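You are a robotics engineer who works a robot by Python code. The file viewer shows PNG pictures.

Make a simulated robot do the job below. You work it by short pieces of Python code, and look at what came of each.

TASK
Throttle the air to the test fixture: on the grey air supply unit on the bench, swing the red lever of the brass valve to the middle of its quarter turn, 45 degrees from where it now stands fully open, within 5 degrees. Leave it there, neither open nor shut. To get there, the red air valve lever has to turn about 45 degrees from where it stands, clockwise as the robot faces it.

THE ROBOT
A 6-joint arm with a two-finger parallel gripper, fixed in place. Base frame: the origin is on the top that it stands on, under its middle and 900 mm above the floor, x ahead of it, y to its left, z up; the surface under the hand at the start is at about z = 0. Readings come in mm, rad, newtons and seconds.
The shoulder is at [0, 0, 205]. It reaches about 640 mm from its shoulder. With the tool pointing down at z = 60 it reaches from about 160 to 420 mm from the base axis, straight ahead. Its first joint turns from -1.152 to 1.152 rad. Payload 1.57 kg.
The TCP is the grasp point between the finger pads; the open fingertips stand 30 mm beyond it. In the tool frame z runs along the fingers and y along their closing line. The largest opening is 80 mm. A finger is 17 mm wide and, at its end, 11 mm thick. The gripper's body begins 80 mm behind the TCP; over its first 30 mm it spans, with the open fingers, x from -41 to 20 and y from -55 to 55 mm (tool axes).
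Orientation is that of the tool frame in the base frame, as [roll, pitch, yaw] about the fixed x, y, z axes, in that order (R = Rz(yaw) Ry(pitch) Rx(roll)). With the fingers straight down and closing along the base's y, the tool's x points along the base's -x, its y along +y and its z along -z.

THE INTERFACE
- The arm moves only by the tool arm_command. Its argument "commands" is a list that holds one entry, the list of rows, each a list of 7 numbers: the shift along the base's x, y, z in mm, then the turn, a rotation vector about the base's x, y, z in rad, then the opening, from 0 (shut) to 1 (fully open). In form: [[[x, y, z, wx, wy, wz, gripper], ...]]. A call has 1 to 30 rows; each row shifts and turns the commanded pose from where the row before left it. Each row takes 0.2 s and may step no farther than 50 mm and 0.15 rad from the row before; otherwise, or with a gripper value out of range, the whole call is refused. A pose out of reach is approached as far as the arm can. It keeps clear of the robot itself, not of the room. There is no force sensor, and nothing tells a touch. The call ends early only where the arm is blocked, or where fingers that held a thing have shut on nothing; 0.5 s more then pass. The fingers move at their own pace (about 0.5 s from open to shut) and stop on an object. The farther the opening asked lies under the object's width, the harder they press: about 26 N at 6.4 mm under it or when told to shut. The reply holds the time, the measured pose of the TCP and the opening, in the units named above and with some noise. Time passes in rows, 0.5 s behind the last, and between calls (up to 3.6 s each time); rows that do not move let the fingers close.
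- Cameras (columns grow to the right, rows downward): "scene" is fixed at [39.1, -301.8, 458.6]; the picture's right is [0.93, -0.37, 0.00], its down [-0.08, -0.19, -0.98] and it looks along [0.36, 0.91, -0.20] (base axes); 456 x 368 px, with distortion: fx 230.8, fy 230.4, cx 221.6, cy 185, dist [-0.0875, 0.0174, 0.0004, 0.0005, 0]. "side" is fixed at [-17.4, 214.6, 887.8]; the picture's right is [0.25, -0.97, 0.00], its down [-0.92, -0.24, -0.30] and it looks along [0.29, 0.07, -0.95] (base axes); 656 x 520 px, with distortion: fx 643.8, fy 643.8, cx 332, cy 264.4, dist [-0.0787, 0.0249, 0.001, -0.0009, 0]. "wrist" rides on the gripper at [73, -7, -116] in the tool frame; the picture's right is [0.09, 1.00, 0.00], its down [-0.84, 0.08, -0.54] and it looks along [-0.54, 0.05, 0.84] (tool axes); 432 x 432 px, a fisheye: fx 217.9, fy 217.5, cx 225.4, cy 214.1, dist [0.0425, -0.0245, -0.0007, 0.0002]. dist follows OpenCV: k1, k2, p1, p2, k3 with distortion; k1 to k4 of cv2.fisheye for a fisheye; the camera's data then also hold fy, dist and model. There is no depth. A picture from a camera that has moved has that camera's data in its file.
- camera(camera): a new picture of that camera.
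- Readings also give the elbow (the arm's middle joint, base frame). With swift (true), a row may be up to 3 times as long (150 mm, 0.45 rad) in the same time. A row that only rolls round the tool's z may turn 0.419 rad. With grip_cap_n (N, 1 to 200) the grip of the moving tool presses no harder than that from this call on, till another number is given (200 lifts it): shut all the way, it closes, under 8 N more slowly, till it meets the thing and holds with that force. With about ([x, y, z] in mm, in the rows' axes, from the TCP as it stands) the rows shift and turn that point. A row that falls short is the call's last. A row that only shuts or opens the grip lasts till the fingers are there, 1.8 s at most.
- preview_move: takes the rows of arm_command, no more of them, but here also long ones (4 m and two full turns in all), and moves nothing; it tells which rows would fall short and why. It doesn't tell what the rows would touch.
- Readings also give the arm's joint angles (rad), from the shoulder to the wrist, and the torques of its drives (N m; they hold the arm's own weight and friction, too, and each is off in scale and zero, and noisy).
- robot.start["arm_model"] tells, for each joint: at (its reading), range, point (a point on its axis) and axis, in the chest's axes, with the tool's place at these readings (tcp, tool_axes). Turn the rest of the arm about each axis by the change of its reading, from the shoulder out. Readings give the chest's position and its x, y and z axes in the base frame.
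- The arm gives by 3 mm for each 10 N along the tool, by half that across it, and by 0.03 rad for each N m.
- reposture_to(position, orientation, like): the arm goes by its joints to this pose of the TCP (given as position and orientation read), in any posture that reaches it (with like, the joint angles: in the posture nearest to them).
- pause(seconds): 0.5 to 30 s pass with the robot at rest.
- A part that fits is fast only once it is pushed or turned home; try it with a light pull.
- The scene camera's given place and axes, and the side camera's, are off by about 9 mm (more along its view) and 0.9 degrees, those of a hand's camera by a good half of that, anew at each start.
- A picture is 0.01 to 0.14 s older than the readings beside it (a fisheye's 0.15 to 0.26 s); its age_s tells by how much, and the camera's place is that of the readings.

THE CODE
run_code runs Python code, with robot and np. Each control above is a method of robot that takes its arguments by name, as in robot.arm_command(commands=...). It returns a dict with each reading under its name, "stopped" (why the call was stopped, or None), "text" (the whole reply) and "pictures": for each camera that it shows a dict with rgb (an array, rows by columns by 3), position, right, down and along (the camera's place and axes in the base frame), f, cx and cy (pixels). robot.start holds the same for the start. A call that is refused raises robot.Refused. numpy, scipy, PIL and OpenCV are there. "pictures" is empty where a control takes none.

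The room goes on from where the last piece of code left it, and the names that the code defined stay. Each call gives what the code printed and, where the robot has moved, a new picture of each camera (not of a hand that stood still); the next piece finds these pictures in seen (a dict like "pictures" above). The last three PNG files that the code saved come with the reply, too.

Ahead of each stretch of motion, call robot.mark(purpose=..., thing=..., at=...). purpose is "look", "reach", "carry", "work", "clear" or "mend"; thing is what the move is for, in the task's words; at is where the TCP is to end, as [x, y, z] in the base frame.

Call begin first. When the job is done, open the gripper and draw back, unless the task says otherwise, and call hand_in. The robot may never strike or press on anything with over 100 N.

Request:
begin()

```text
The code runs in /workdir/runs/start0.
clock: 0.0
position: [143.4, 178.7, 277.4]
orientation: [3.137, 0.0, 3.141]
finger_gap: 80.1
joint angles: [-1.075, 0.077, 0.0, 1.288, 0.002, 1.773, 1.075]
joint torques: [-0.04, -2.78, 0.14, -2.04, -0.36, 0.01, 0.0]
elbow: [18.6, 36.1, 429.5]
chest position: [0.9, -0.6, 204.2]
chest axes: [[1.0, 0.0, 0.0], [0.0, 1.0, 0.0], [0.0, 0.0, 1.0]]
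at 0 s; pictures: scene, wrist, side
```

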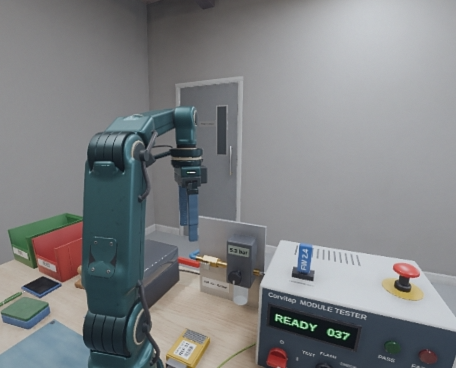

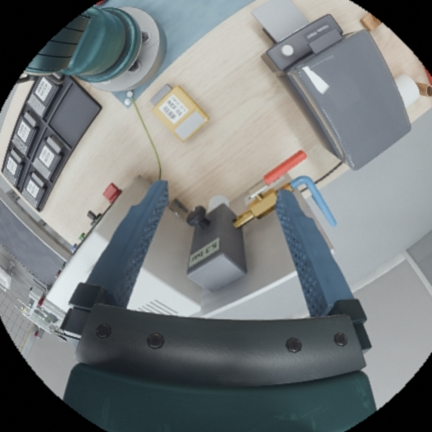

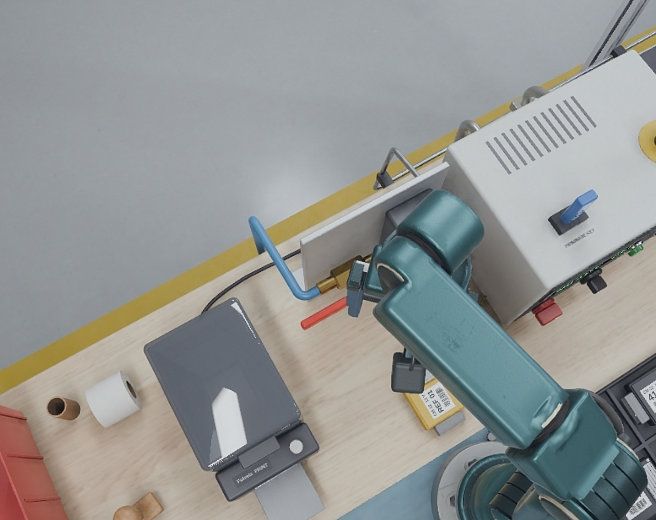

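```python
import cv2
from PIL import Image
S=robot.start
print({k:v for k,v in S.items() if k not in('pictures',)})
for k,p in S['pictures'].items():
    print(k,{a:b for a,b in p.items() if a!='rgb'})
def crop(p,box,sc,name):
    im=Image.fromarray(p['rgb']).crop(box)
    im=im.resize((im.width*sc,im.height*sc),Image.BICUBIC); im.save(name)
P0=S['pictures']
crop(P0['scene'],(160,200,290,320),8,'a.png')
crop(P0['wrist'],(170,130,350,310),6,'b.png')
crop(P0['side'],(230,170,450,370),5,'c.png')
```

```text
{'stopped': None, 'text': 'clock: 0.0\nposition: [143.4, 178.7, 277.4]\norientation: [3.137, 0.0, 3.141]\nfinger_gap: 80.1\njoint angles: [-1.075, 0.077, 0.0, 1.288, 0.002, 1.773, 1.075]\njoint torques: [-0.04, -2.78, 0.14, -2.04, -0.36, 0.01, 0.0]\nelbow: [18.6, 36.1, 429.5]\nchest position: [0.9, -0.6, 204.2]\nchest axes: [[1.0, 0.0, 0.0], [0.0, 1.0, 0.0], [0.0, 0.0, 1.0]]', 'clock': 0.0, 'position': [143.4, 178.7, 277.4], 'orientation': [3.137, 0.0, 3.141], 'finger_gap': 80.1, 'joint angles': [-1.075, 0.077, 0.0, 1.288, 0.002, 1.773, 1.075], 'joint torques': [-0.04, -2.78, 0.14, -2.04, -0.36, 0.01, 0.0], 'elbow': [18.6, 36.1, 429.5], 'chest position': [0.9, -0.6, 204.2], 'chest axes': [[1.0, 0.0, 0.0], [0.0, 1.0, 0.0], [0.0, 0.0, 1.0]], 'arm_model': {'at': [-1.07477, 0.07749, 0.0, 1.28858, 0.00192, 1.77343, 1.0753], 'range': [[-1.11701, 1.11701], [-1.46608, 2.05949], [0.0, 0.0], [0.03491, 2.56563], [-2.86234, 2.86234], [-2.00713, 2.00713], [-3.00197, 3.00197]], 'point': [[0.0, 0.0, -105.0], [0.0, 0.0, 0.0], [2.5, 4.6, 67.8], [19.5, 36.0, 224.3], [46.0, 85.1, 259.9], [142.8, 179.0, 286.5], [142.8, 179.1, 227.5]], 'axis': [[0.0, 0.0, -1.0], [-0.8795, 0.4759, 0.0], [0.0, 0.0, 0.0], [-0.8795, 0.4759, 0.0], [0.466, 0.8611, 0.2033], [-0.8797, 0.4756, 0.0018], [-0.0006, 0.0026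, -1.0]], 'slides': [False, False, False, False, False, False, False], 'tcp': [142.7, 179.6, 72.5], 'tool_axes': [[-1.0, 0.0002, 0.0006], [0.0002, 1.0, 0.0026], [-0.0006, 0.0026, -1.0]]}}
scene {'position': array([  39.1, -301.8,  458.6]), 'right': array([ 0.929, -0.37 ,  0.   ]), 'down': array([-0.0752, -0.1889, -0.9791]), 'along': array([ 0.3622,  0.9096, -0.2033]), 'f': 230.8, 'cx': 221.6, 'cy': 185.0, 'fy': 230.4, 'dist': array([-0.0875,  0.0174,  0.0004,  0.0005,  0.    ]), 'model': 'radial', 'age_s': 0.027}
wrist {'position': array([ 68.9, 171.8, 394.7]), 'right': array([-0.0912,  0.9959,  0.0026]), 'down': array([0.8377, 0.0753, 0.541 ]), 'along': array([ 0.5385,  0.0514, -0.8411]), 'f': 217.9, 'cx': 225.4, 'cy': 214.1, 'fy': 217.5, 'dist': array([ 0.0425, -0.0245, -0.0007,  0.0002]), 'model': 'fisheye', 'age_s': 0.246}
side {'position': array([-17.4, 214.6, 887.8]), 'right': array([ 0.2485, -0.9686,  0.    ]), 'down': array([-0.9237, -0.237 , -0.3009]), 'along': array([ 0.2915,  0.0748, -0.9537]), 'f': 643.8, 'cx': 332.0, 'cy': 264.4, 'fy': 643.8, 'dist': array([-0.0787,  0.0249,  0.001 , -0.0009,  0.    ]), 'model': 'radial', 'age_s': 0.046}
at 0 s; pictures: a.png, b.png, c.png
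```

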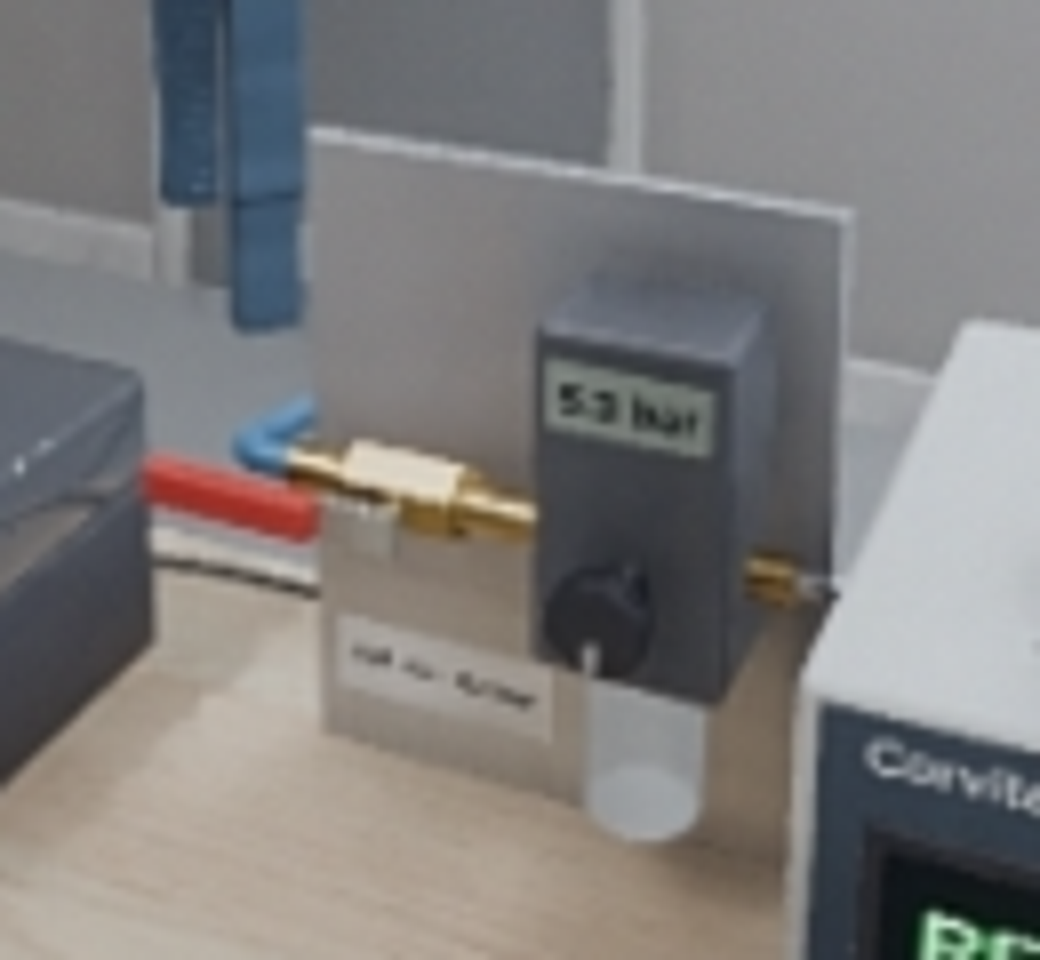

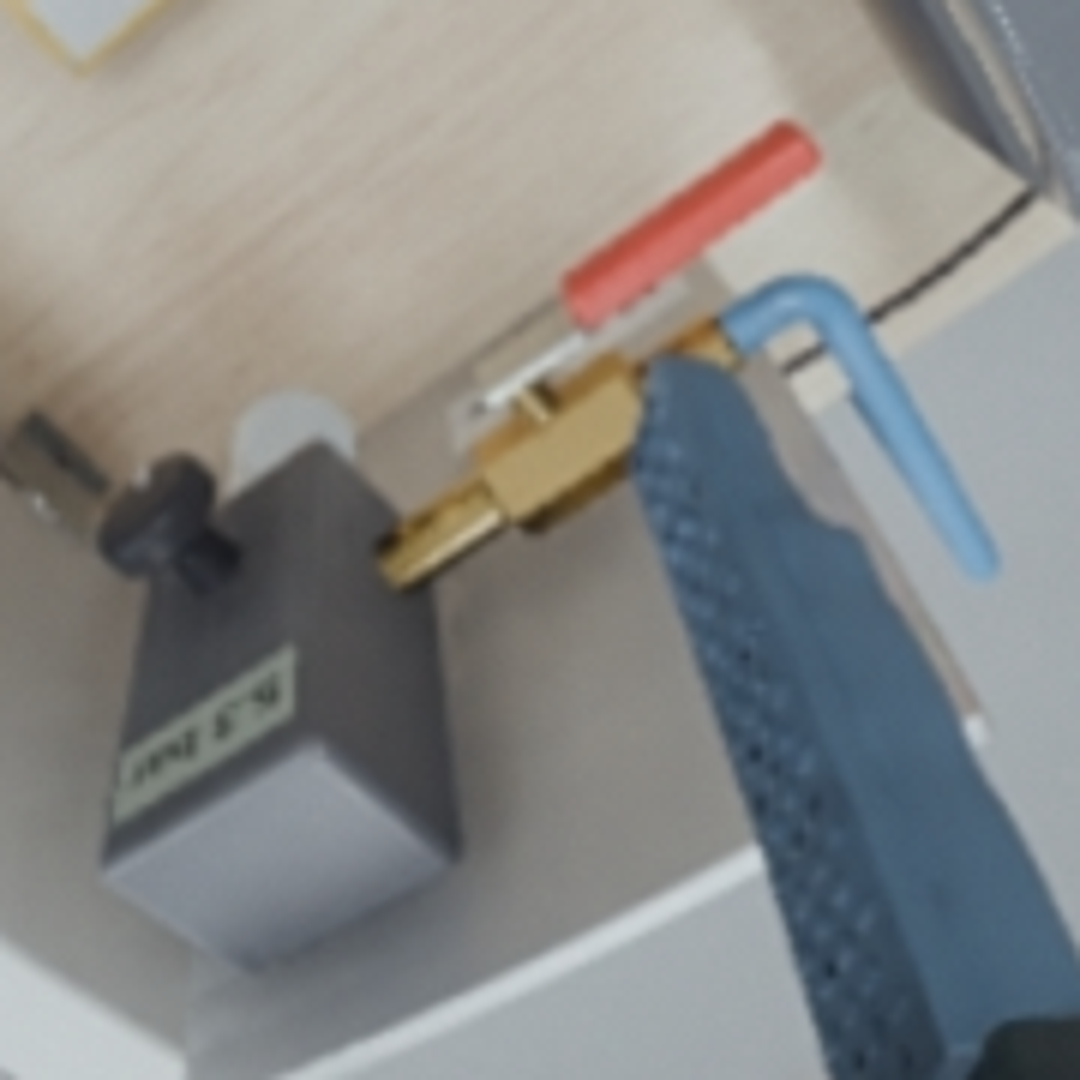

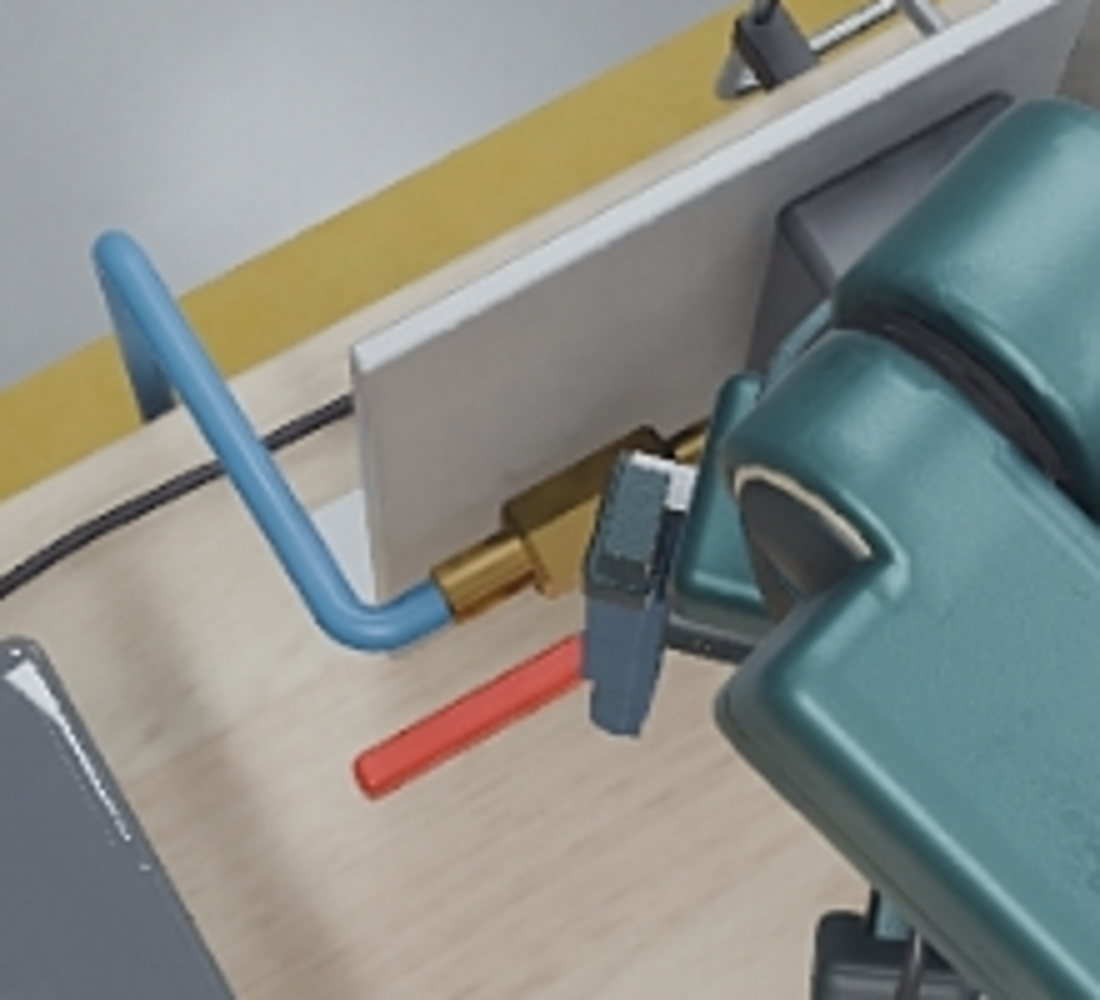

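```python
from scipy.spatial.transform import Rotation as Rot
from scipy.optimize import least_squares
np.set_printoptions(precision=3,suppress=True)
def avg(cam,n=6):
    ps=[robot.camera(camera=cam)['pictures'][cam] for _ in range(n)]
    p=dict(ps[-1]); p['rgb']=np.clip(np.mean([q['rgb'].astype(float) for q in ps],0)+.5,0,255).astype(np.uint8)
    for k in('position','right','down','along'): p[k]=np.mean([q[k] for q in ps],0)
    return p
def KK(p): return np.array([[p['f'],0,p['cx']],[0,p['fy'],p['cy']],[0,0,1.]])
def RR(p):
    M=np.array([p['right'],p['down'],p['along']]);u,s,vt=np.linalg.svd(M);return u@vt
def ray(p,uv):
    uv=np.array(uv,float).reshape(-1,1,2)
    if p['model']=='fisheye': n=cv2.fisheye.undistortPoints(uv,KK(p),np.array(p['dist']))
    else: n=cv2.undistortPoints(uv,KK(p),np.array(p['dist']))
    d=RR(p).T@np.r_[n.ravel(),1]; return d/np.linalg.norm(d)
def proj(p,X):
    Xc=(np.array(X,float).reshape(-1,3)-p['position'])@RR(p).T
    if p['model']=='fisheye':
        r=np.hypot(Xc[:,0],Xc[:,1]);th=np.arctan2(r,Xc[:,2]);k=p['dist']
        td=th*(1+k[0]*th**2+k[1]*th**4+k[2]*th**6+k[3]*th**8)
        return np.c_[p['f']*td*Xc[:,0]/r+p['cx'],p['fy']*td*Xc[:,1]/r+p['cy']]
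    return cv2.projectPoints(Xc,np.zeros(3),np.zeros(3),KK(p),np.array(p['dist']))[0].reshape(-1,2)
def tri(obs):
    A=np.zeros((3,3));b=np.zeros(3)
    for p,uv in obs:
        d=ray(p,uv);M=np.eye(3)-np.outer(d,d);A+=M;b+=M@p['position']
    X=np.linalg.solve(A,b)
    return X,[ (proj(p,X)[0]-uv).round(1) for p,uv in obs]
def atz(p,uv,z):
    d=ray(p,uv);return p['position']+d*(z-p['position'][2])/d[2]
A0={c:avg(c) for c in('scene','wrist','side')}
crop(A0['scene'],(160,200,290,320),8,'a.png')
crop(A0['wrist'],(170,130,350,310),6,'b.png')
crop(A0['side'],(130,130,530,520),3,'c.png')
sc=lambda x,y:(A0['scene'],np.array([160+x/8-.5,200+y/8-.5]))
wr=lambda x,y:(A0['wrist'],np.array([170+x/6-.5,130+y/6-.5]))
sd=lambda x,y:(A0['side'],np.array([230+x/5-.5,170+y/5-.5]))
print('tip',tri([wr(803,138),sd(364,780)]))
print('tip3',tri([wr(803,138),sd(364,780),sc(145,477)]))
print('red root',tri([wr(575,305),sc(315,518)]))
print('panel TL',tri([wr(975,725),sd(360,355)]))
print('hose/brass',tri([wr(728,338),sd(442,592),sc(290,458)]))
print('reg top front left',tri([wr(315,742),sc(540,328)]))
print('reg top front right',tri([wr(103,872),sc(738,362)]))
print('reg top back left',tri([wr(458,858),sc(590,275),sd(785,210)]))
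```

```text
tip (array([139.612, 291.926, 100.3  ]), [array([ 0.6, -1.8]), array([ 0.9, -2.1])])
tip3 (array([136.879, 286.995, 122.135]), [array([2.9, 0.4]), array([ 3.5, -2.8]), array([-1.3,  0.9])])
red root (array([185.617, 237.743, 124.434]), [array([-0.2,  2.1]), array([-0.9,  0.5])])
panel TL (array([203.479, 301.912, 234.87 ]), [array([ 2.7, -2.6]), array([ 3. , -2.3])])
hose/brass (array([187.423, 280.297, 122.937]), [array([2.8, 0.4]), array([ 3.8, -2.9]), array([-1.3,  0.9])])
reg top front left (array([245.899, 184.422, 207.087]), [array([-0. ,  1.4]), array([-0.5,  0.5])])
reg top front right (array([291.528, 141.46 , 206.183]), [array([-0. ,  1.7]), array([-0.5,  0.8])])
reg top back left (array([275.05 , 219.9  , 205.096]), [array([ 1.9, -1. ]), array([-1.8,  0.6]), array([ 4.4, -4.6])])
at 0 s; pictures: a.png, b.png, c.png
```

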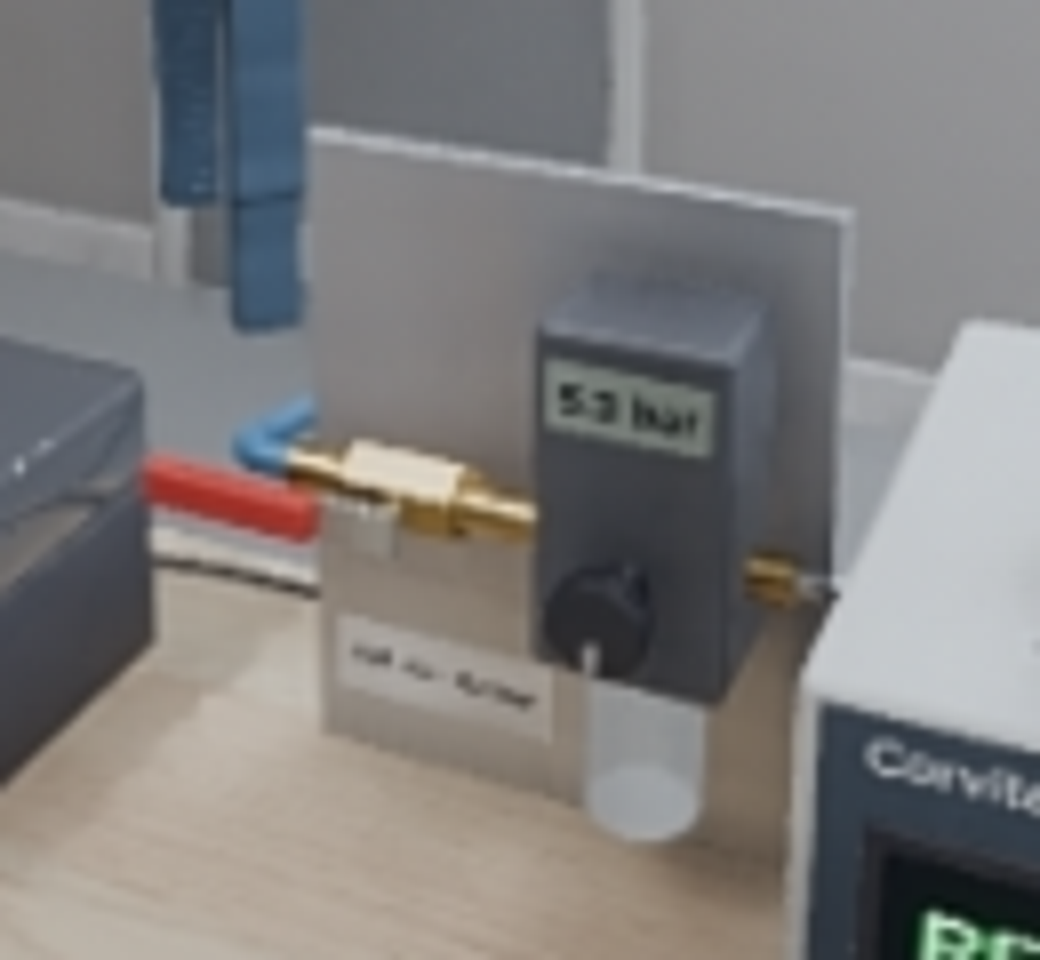

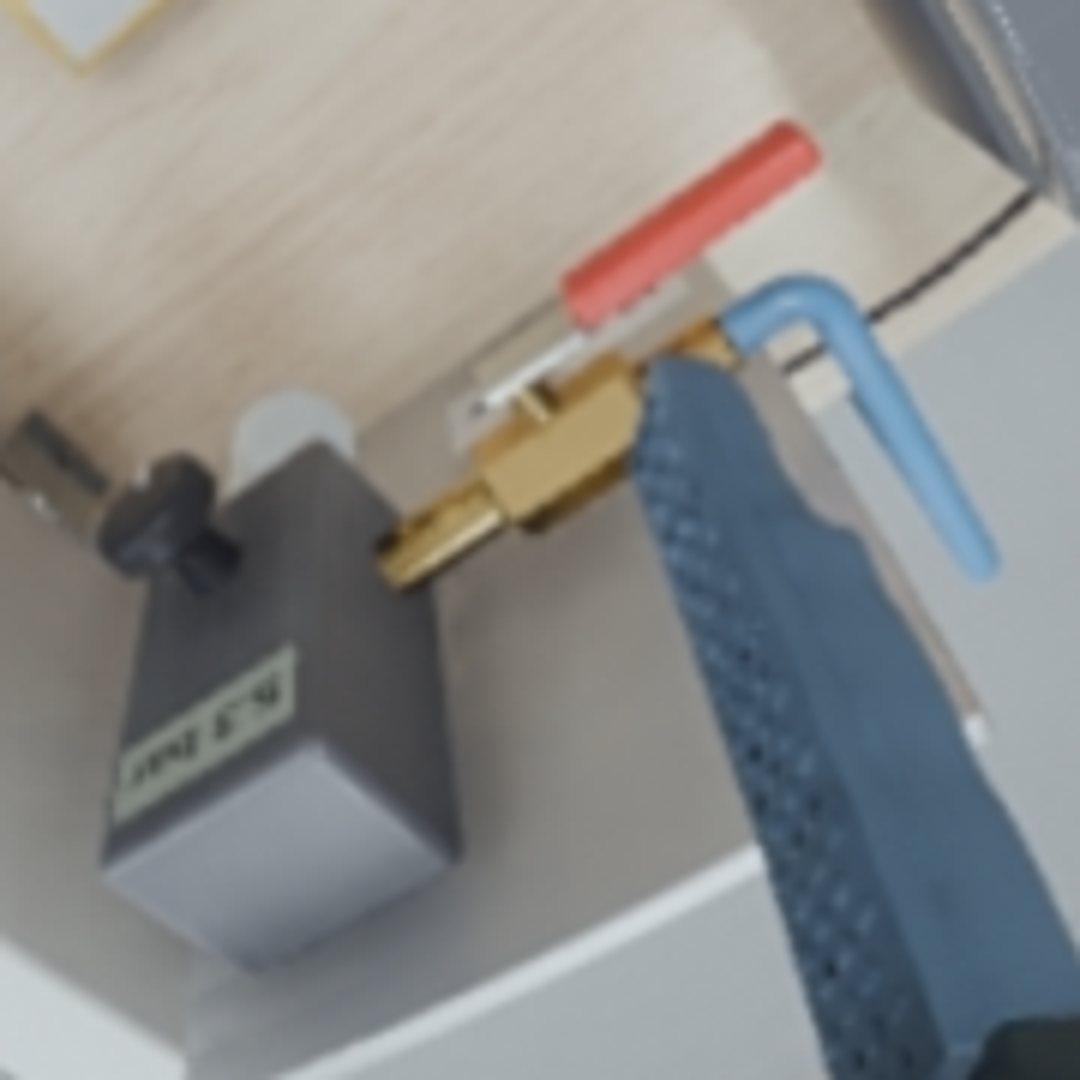

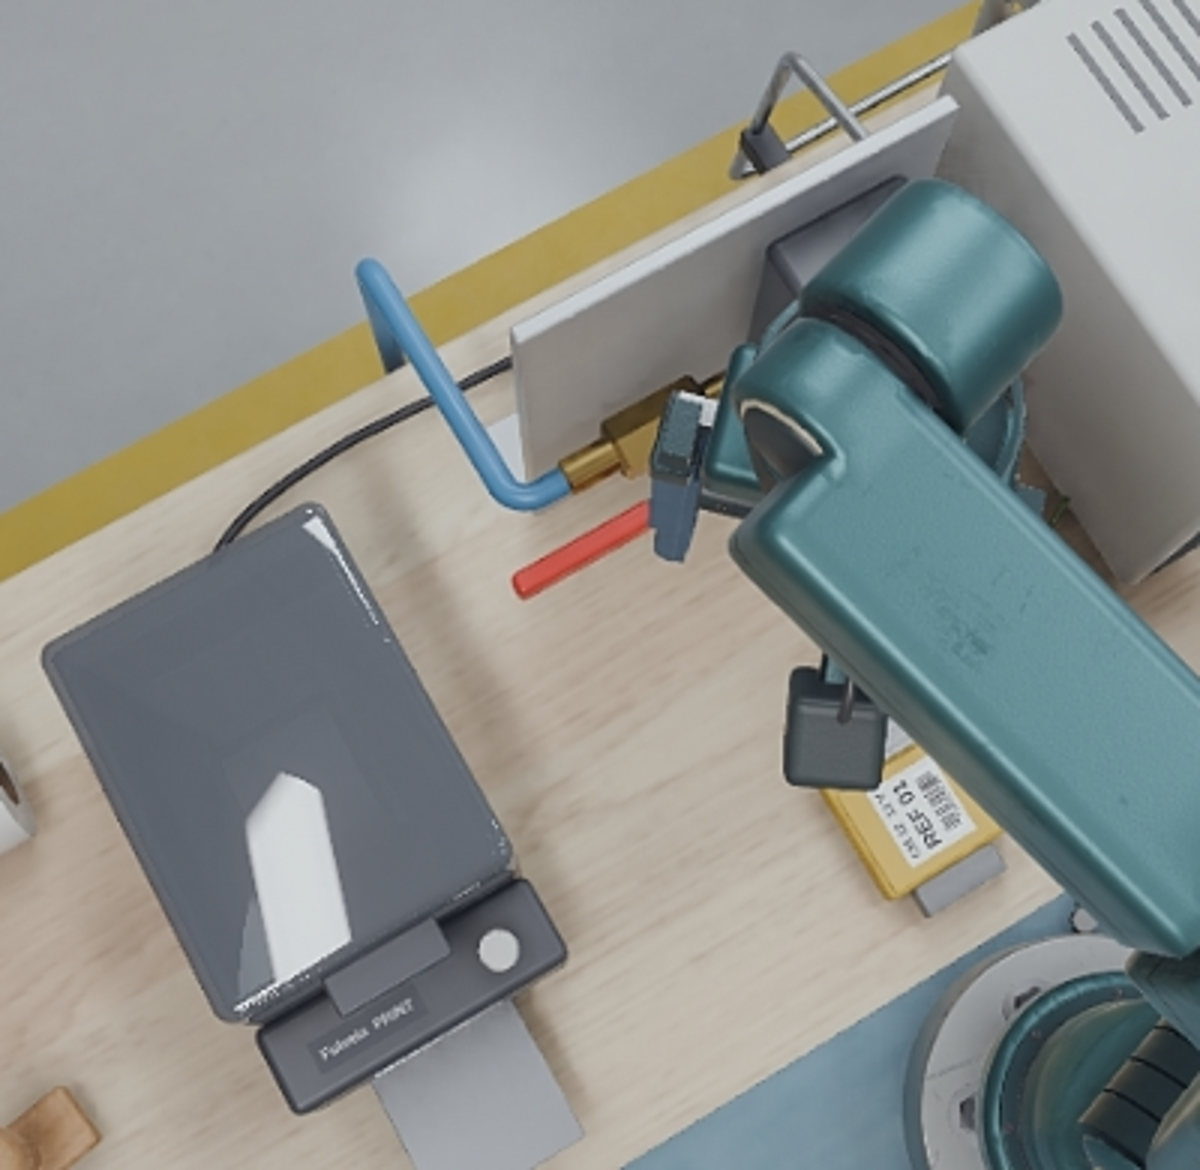

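```python
crop(A0['scene'],(130,180,380,368),5,'a.png')
crop(A0['wrist'],(60,0,432,330),4,'b.png')
crop(A0['side'],(330,130,656,520),4,'c.png')
```

```text
at 0 s; pictures: a.png, b.png, c.png
```

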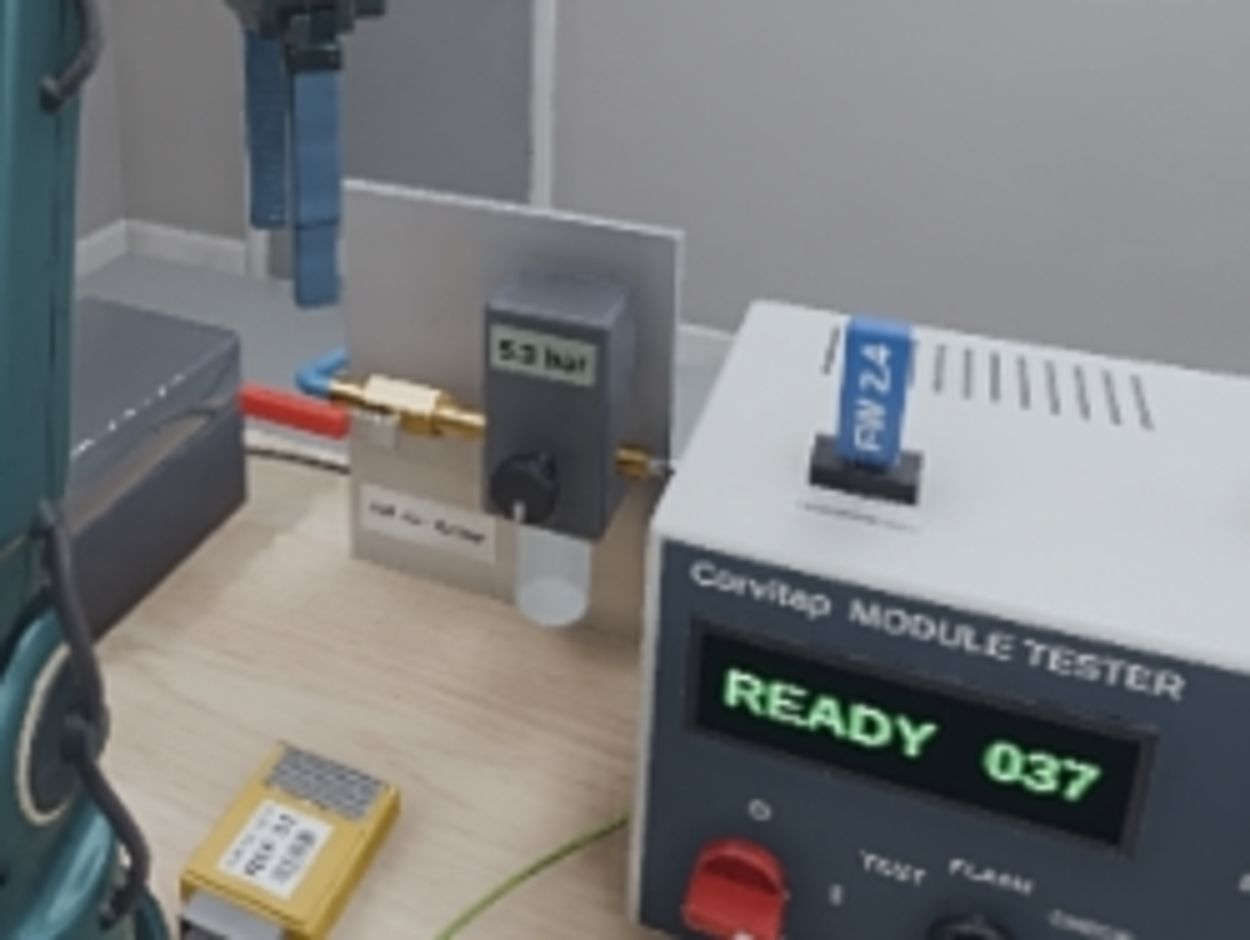

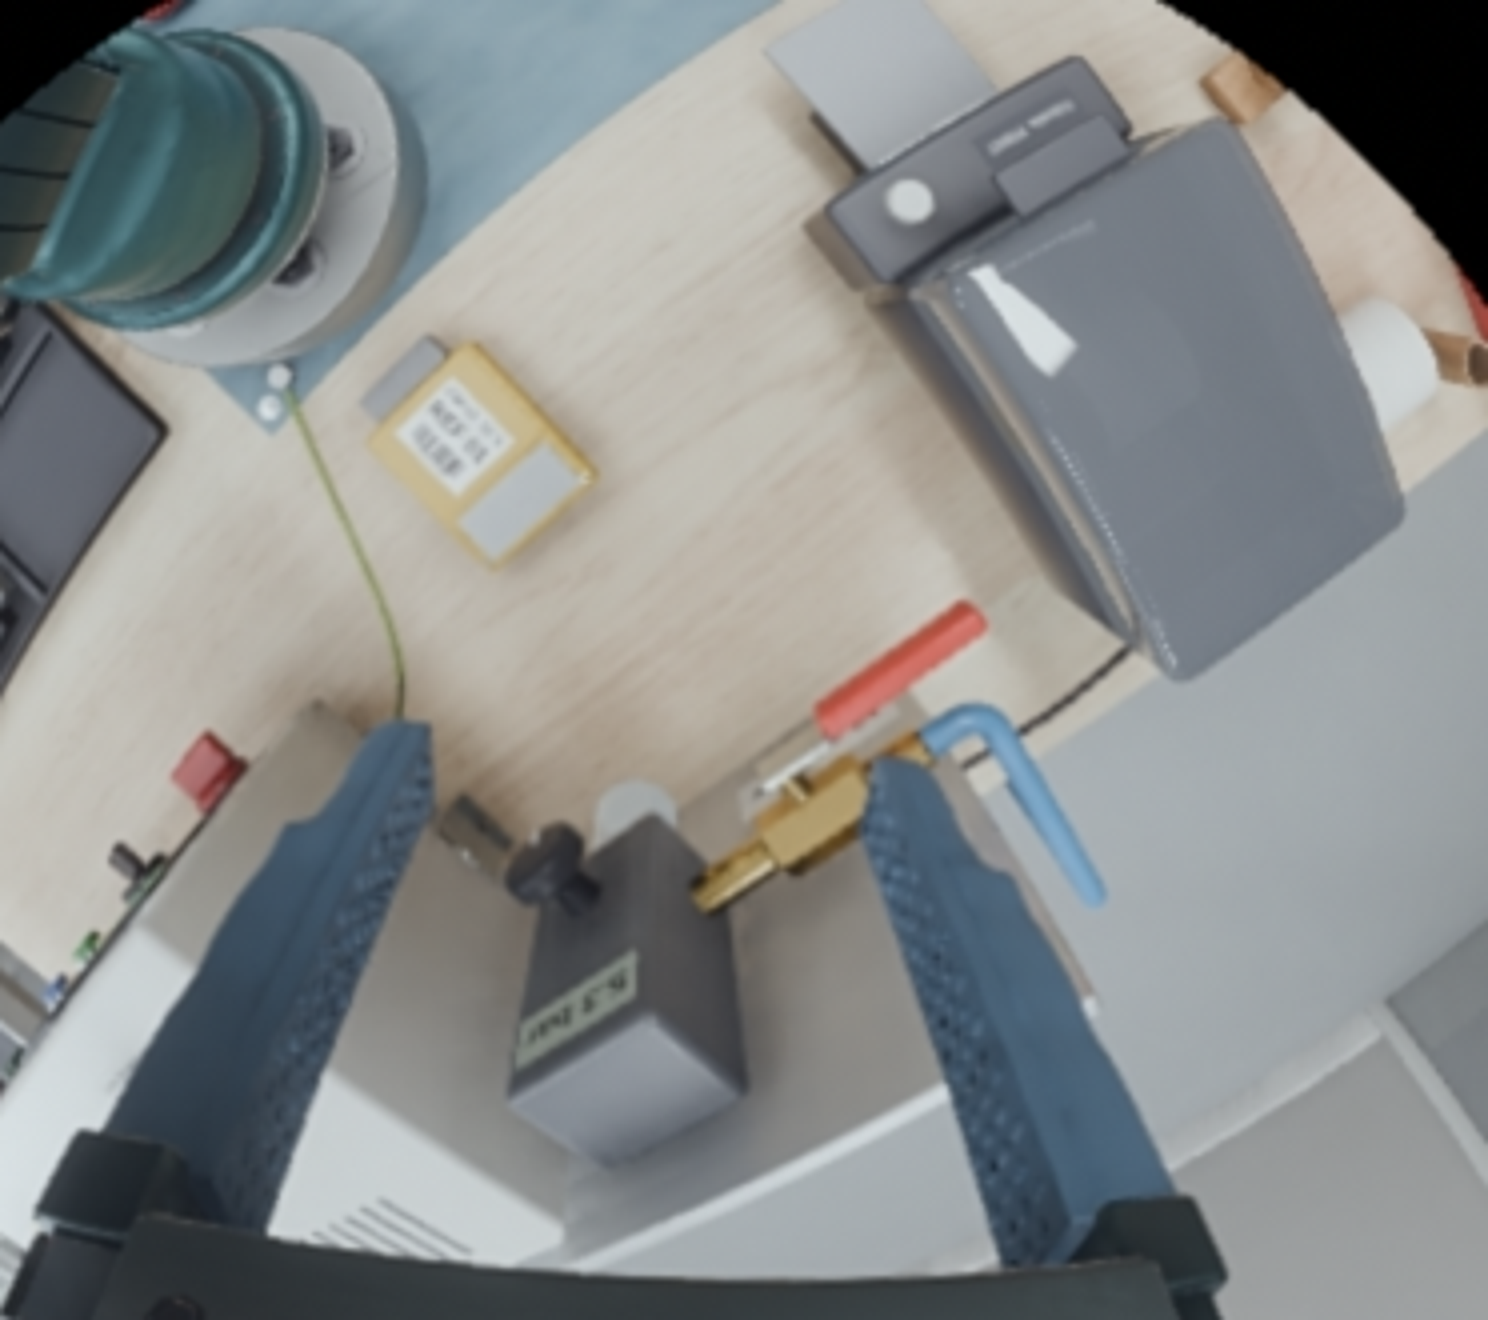

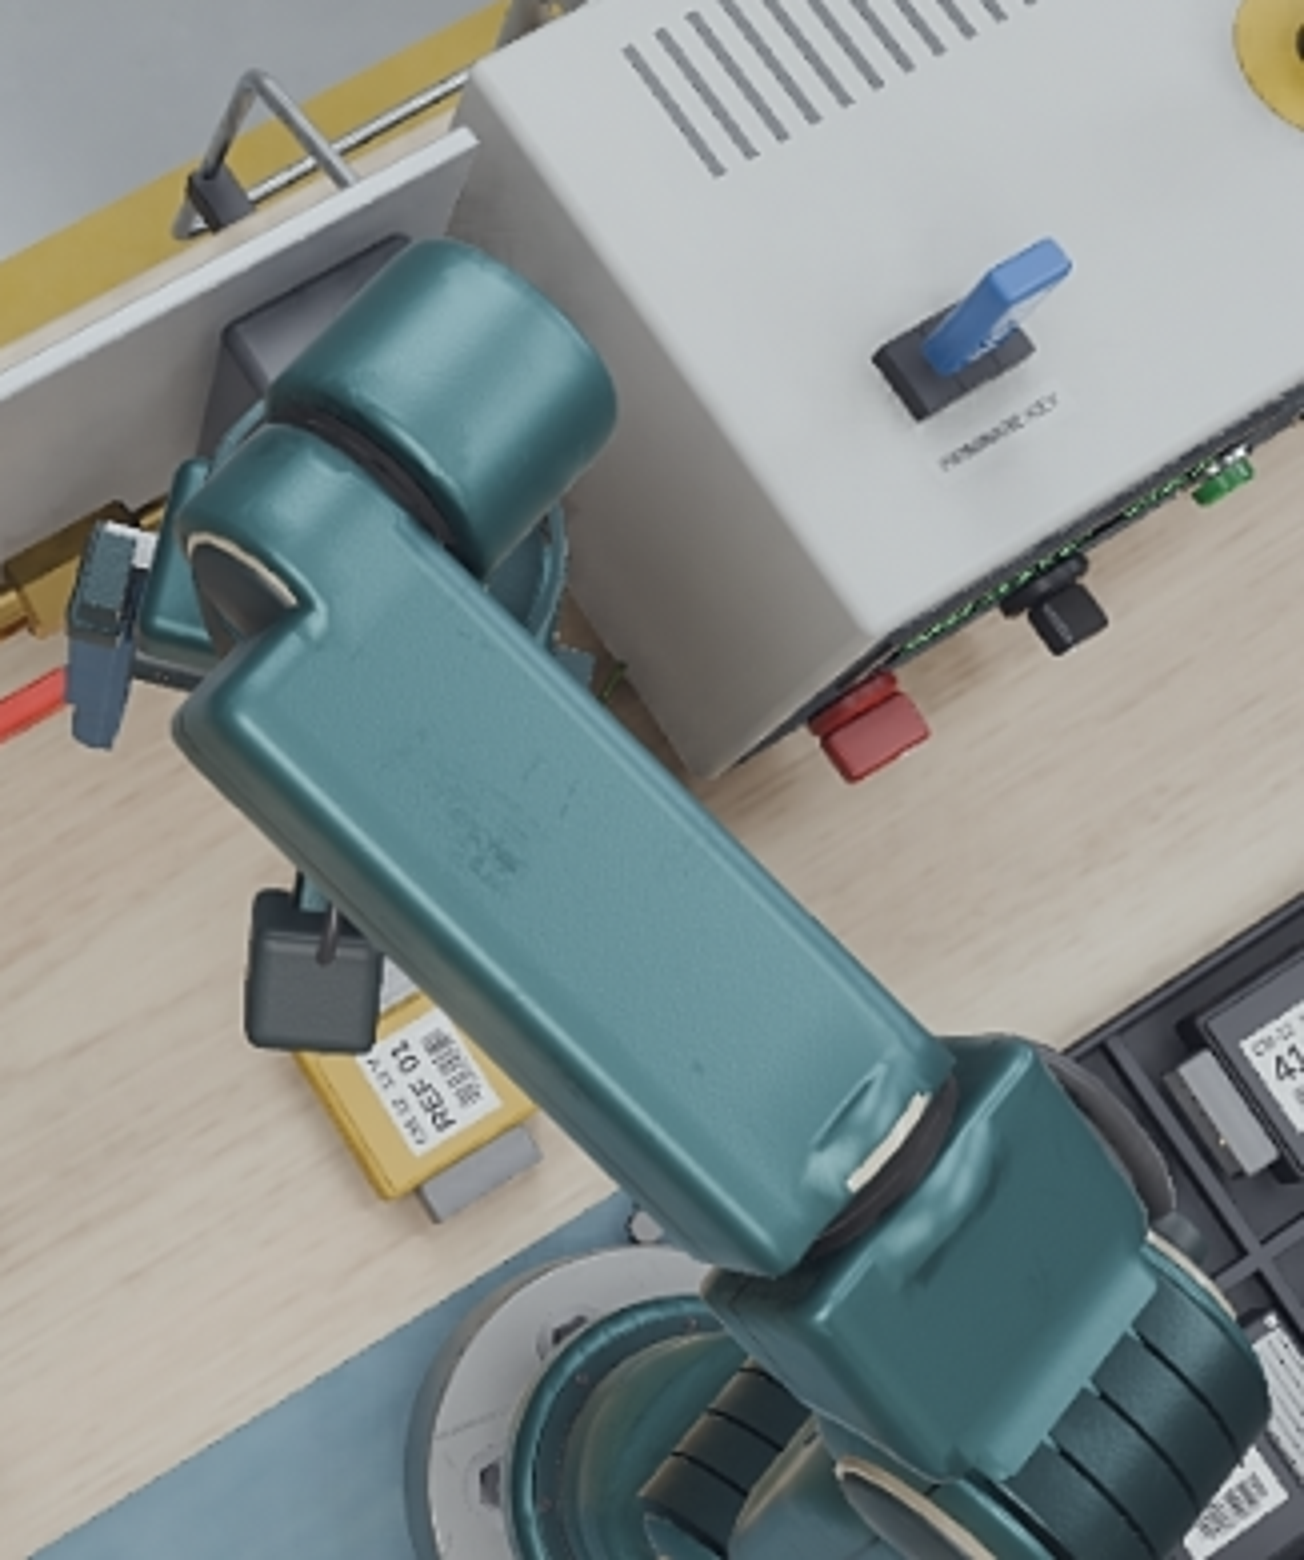

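```python
def mk(v,x0,y0,s): return lambda x,y,sg=0.6:(v,np.array([x0+x/s-.5,y0+y/s-.5]),sg)
def pose(r): return np.array(r['position'],float),Rot.from_euler('xyz',r['orientation']).as_matrix()
V={'scene':A0['scene'],'side':A0['side'],'w0':A0['wrist']}
c5=mk('scene',130,180,5);c8=mk('scene',160,200,8);w4=mk('w0',60,0,4);w6=mk('w0',170,130,6)
s4=mk('side',330,130,4);s3=mk('side',130,130,3);s5=mk('side',230,170,5)
OBS={
'lab_nl':[c5(218,866),w4(454,378),s4(416,1157)],
'lab_nr':[c5(288,899),w4(395,435),s4(501,1103)],
'lab_fr':[c5(334,826),w4(457,496),s4(437,1006)],
'lab_fl':[c5(266,799),w4(515,439)],
'btn':[w4(910,201),s3(498,950)],
'paper':[w4(766,50),s3(583,1134)],
'stud':[w4(279,377),s4(645,1226)],
't_fl':[c5(655,520,1),w4(135,928,1.2),s4(873,637,1.2)],
't_rl':[c5(755,301,1),w4(563,1228,1.2),s4(476,68,1.2)],
'v_f':[c5(826,374),w4(380,1201),s4(718,176)],
'v_r':[c5(838,328),w4(471,1251),s4(628,47)],
'pTR':[c8(848,216),s4(478,143)],
'pTL':[c8(308,135,1),w6(970,720),s5(364,368)],
'pBL':[c8(326,735),s5(385,655,2)],
'rFL':[w6(315,742),c8(540,328)],
'rFR':[w6(103,872),c8(738,362)],
'rBL':[w6(458,858),c8(590,275,1.5),s5(785,210,1)],
'rFLb':[w6(322,440),c8(535,658)],
'hose':[w6(728,338),s5(442,592),c8(290,458)],
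'tip':[w6(803,138),s5(364,780),c8(145,477,1.5)],
'root':[w6(575,305),c8(315,518)],
'prn_rr':[c5(238,332,1),w4(1180,680,1.5),s3(315,505,1.5)],
}
rs=[robot.camera(camera='side') for _ in range(1)]
print(rs[0].keys())
p0,R0=pose(S)
def show(p,box,s,name,pts=(),lines=()):
    im=Image.fromarray(p['rgb']).crop(box);im=np.array(im.resize((im.width*s,im.height*s),Image.BICUBIC))
    f=lambda X:((proj(p,X)+.5-box[:2])*s-.5)
    for X in pts:
        q=f(X)[0];cv2.circle(im,(int(round(q[0])),int(round(q[1]))),3,(0,255,0),-1)
    for L in lines:
        L=np.array(L,float);L=np.vstack([np.linspace(a,b,8) for a,b in zip(L[:-1],L[1:])])
        cv2.polylines(im,[np.round(f(L)*16).astype(np.int32)],False,(0,255,0),1,cv2.LINE_AA,4)
    Image.fromarray(im).save(name)
def fingers(p,R,g):
    Ls=[]
    for s in(1,-1):
        Ls.append([p+R@np.array([x,s*y,30]) for x,y in[(8.5,g/2),(8.5,g/2+11),(-8.5,g/2+11),(-8.5,g/2),(8.5,g/2)]])
        for x in(8.5,-8.5): Ls.append([p+R@np.array([x,s*g/2,z]) for z in(30,-40)])
    return Ls
show(A0['scene'],(160,170,240,260),10,'a.png',lines=fingers(p0,R0,80))
show(A0['wrist'],(80,150,360,330),5,'b.png',lines=fingers(p0,R0,80))
show(A0['side'],(320,240,400,340),8,'c.png',lines=fingers(p0,R0,80))
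```

```text
dict_keys(['stopped', 'text', 'taken', 'pictures'])
at 0 s; pictures: a.png, b.png, c.png
```

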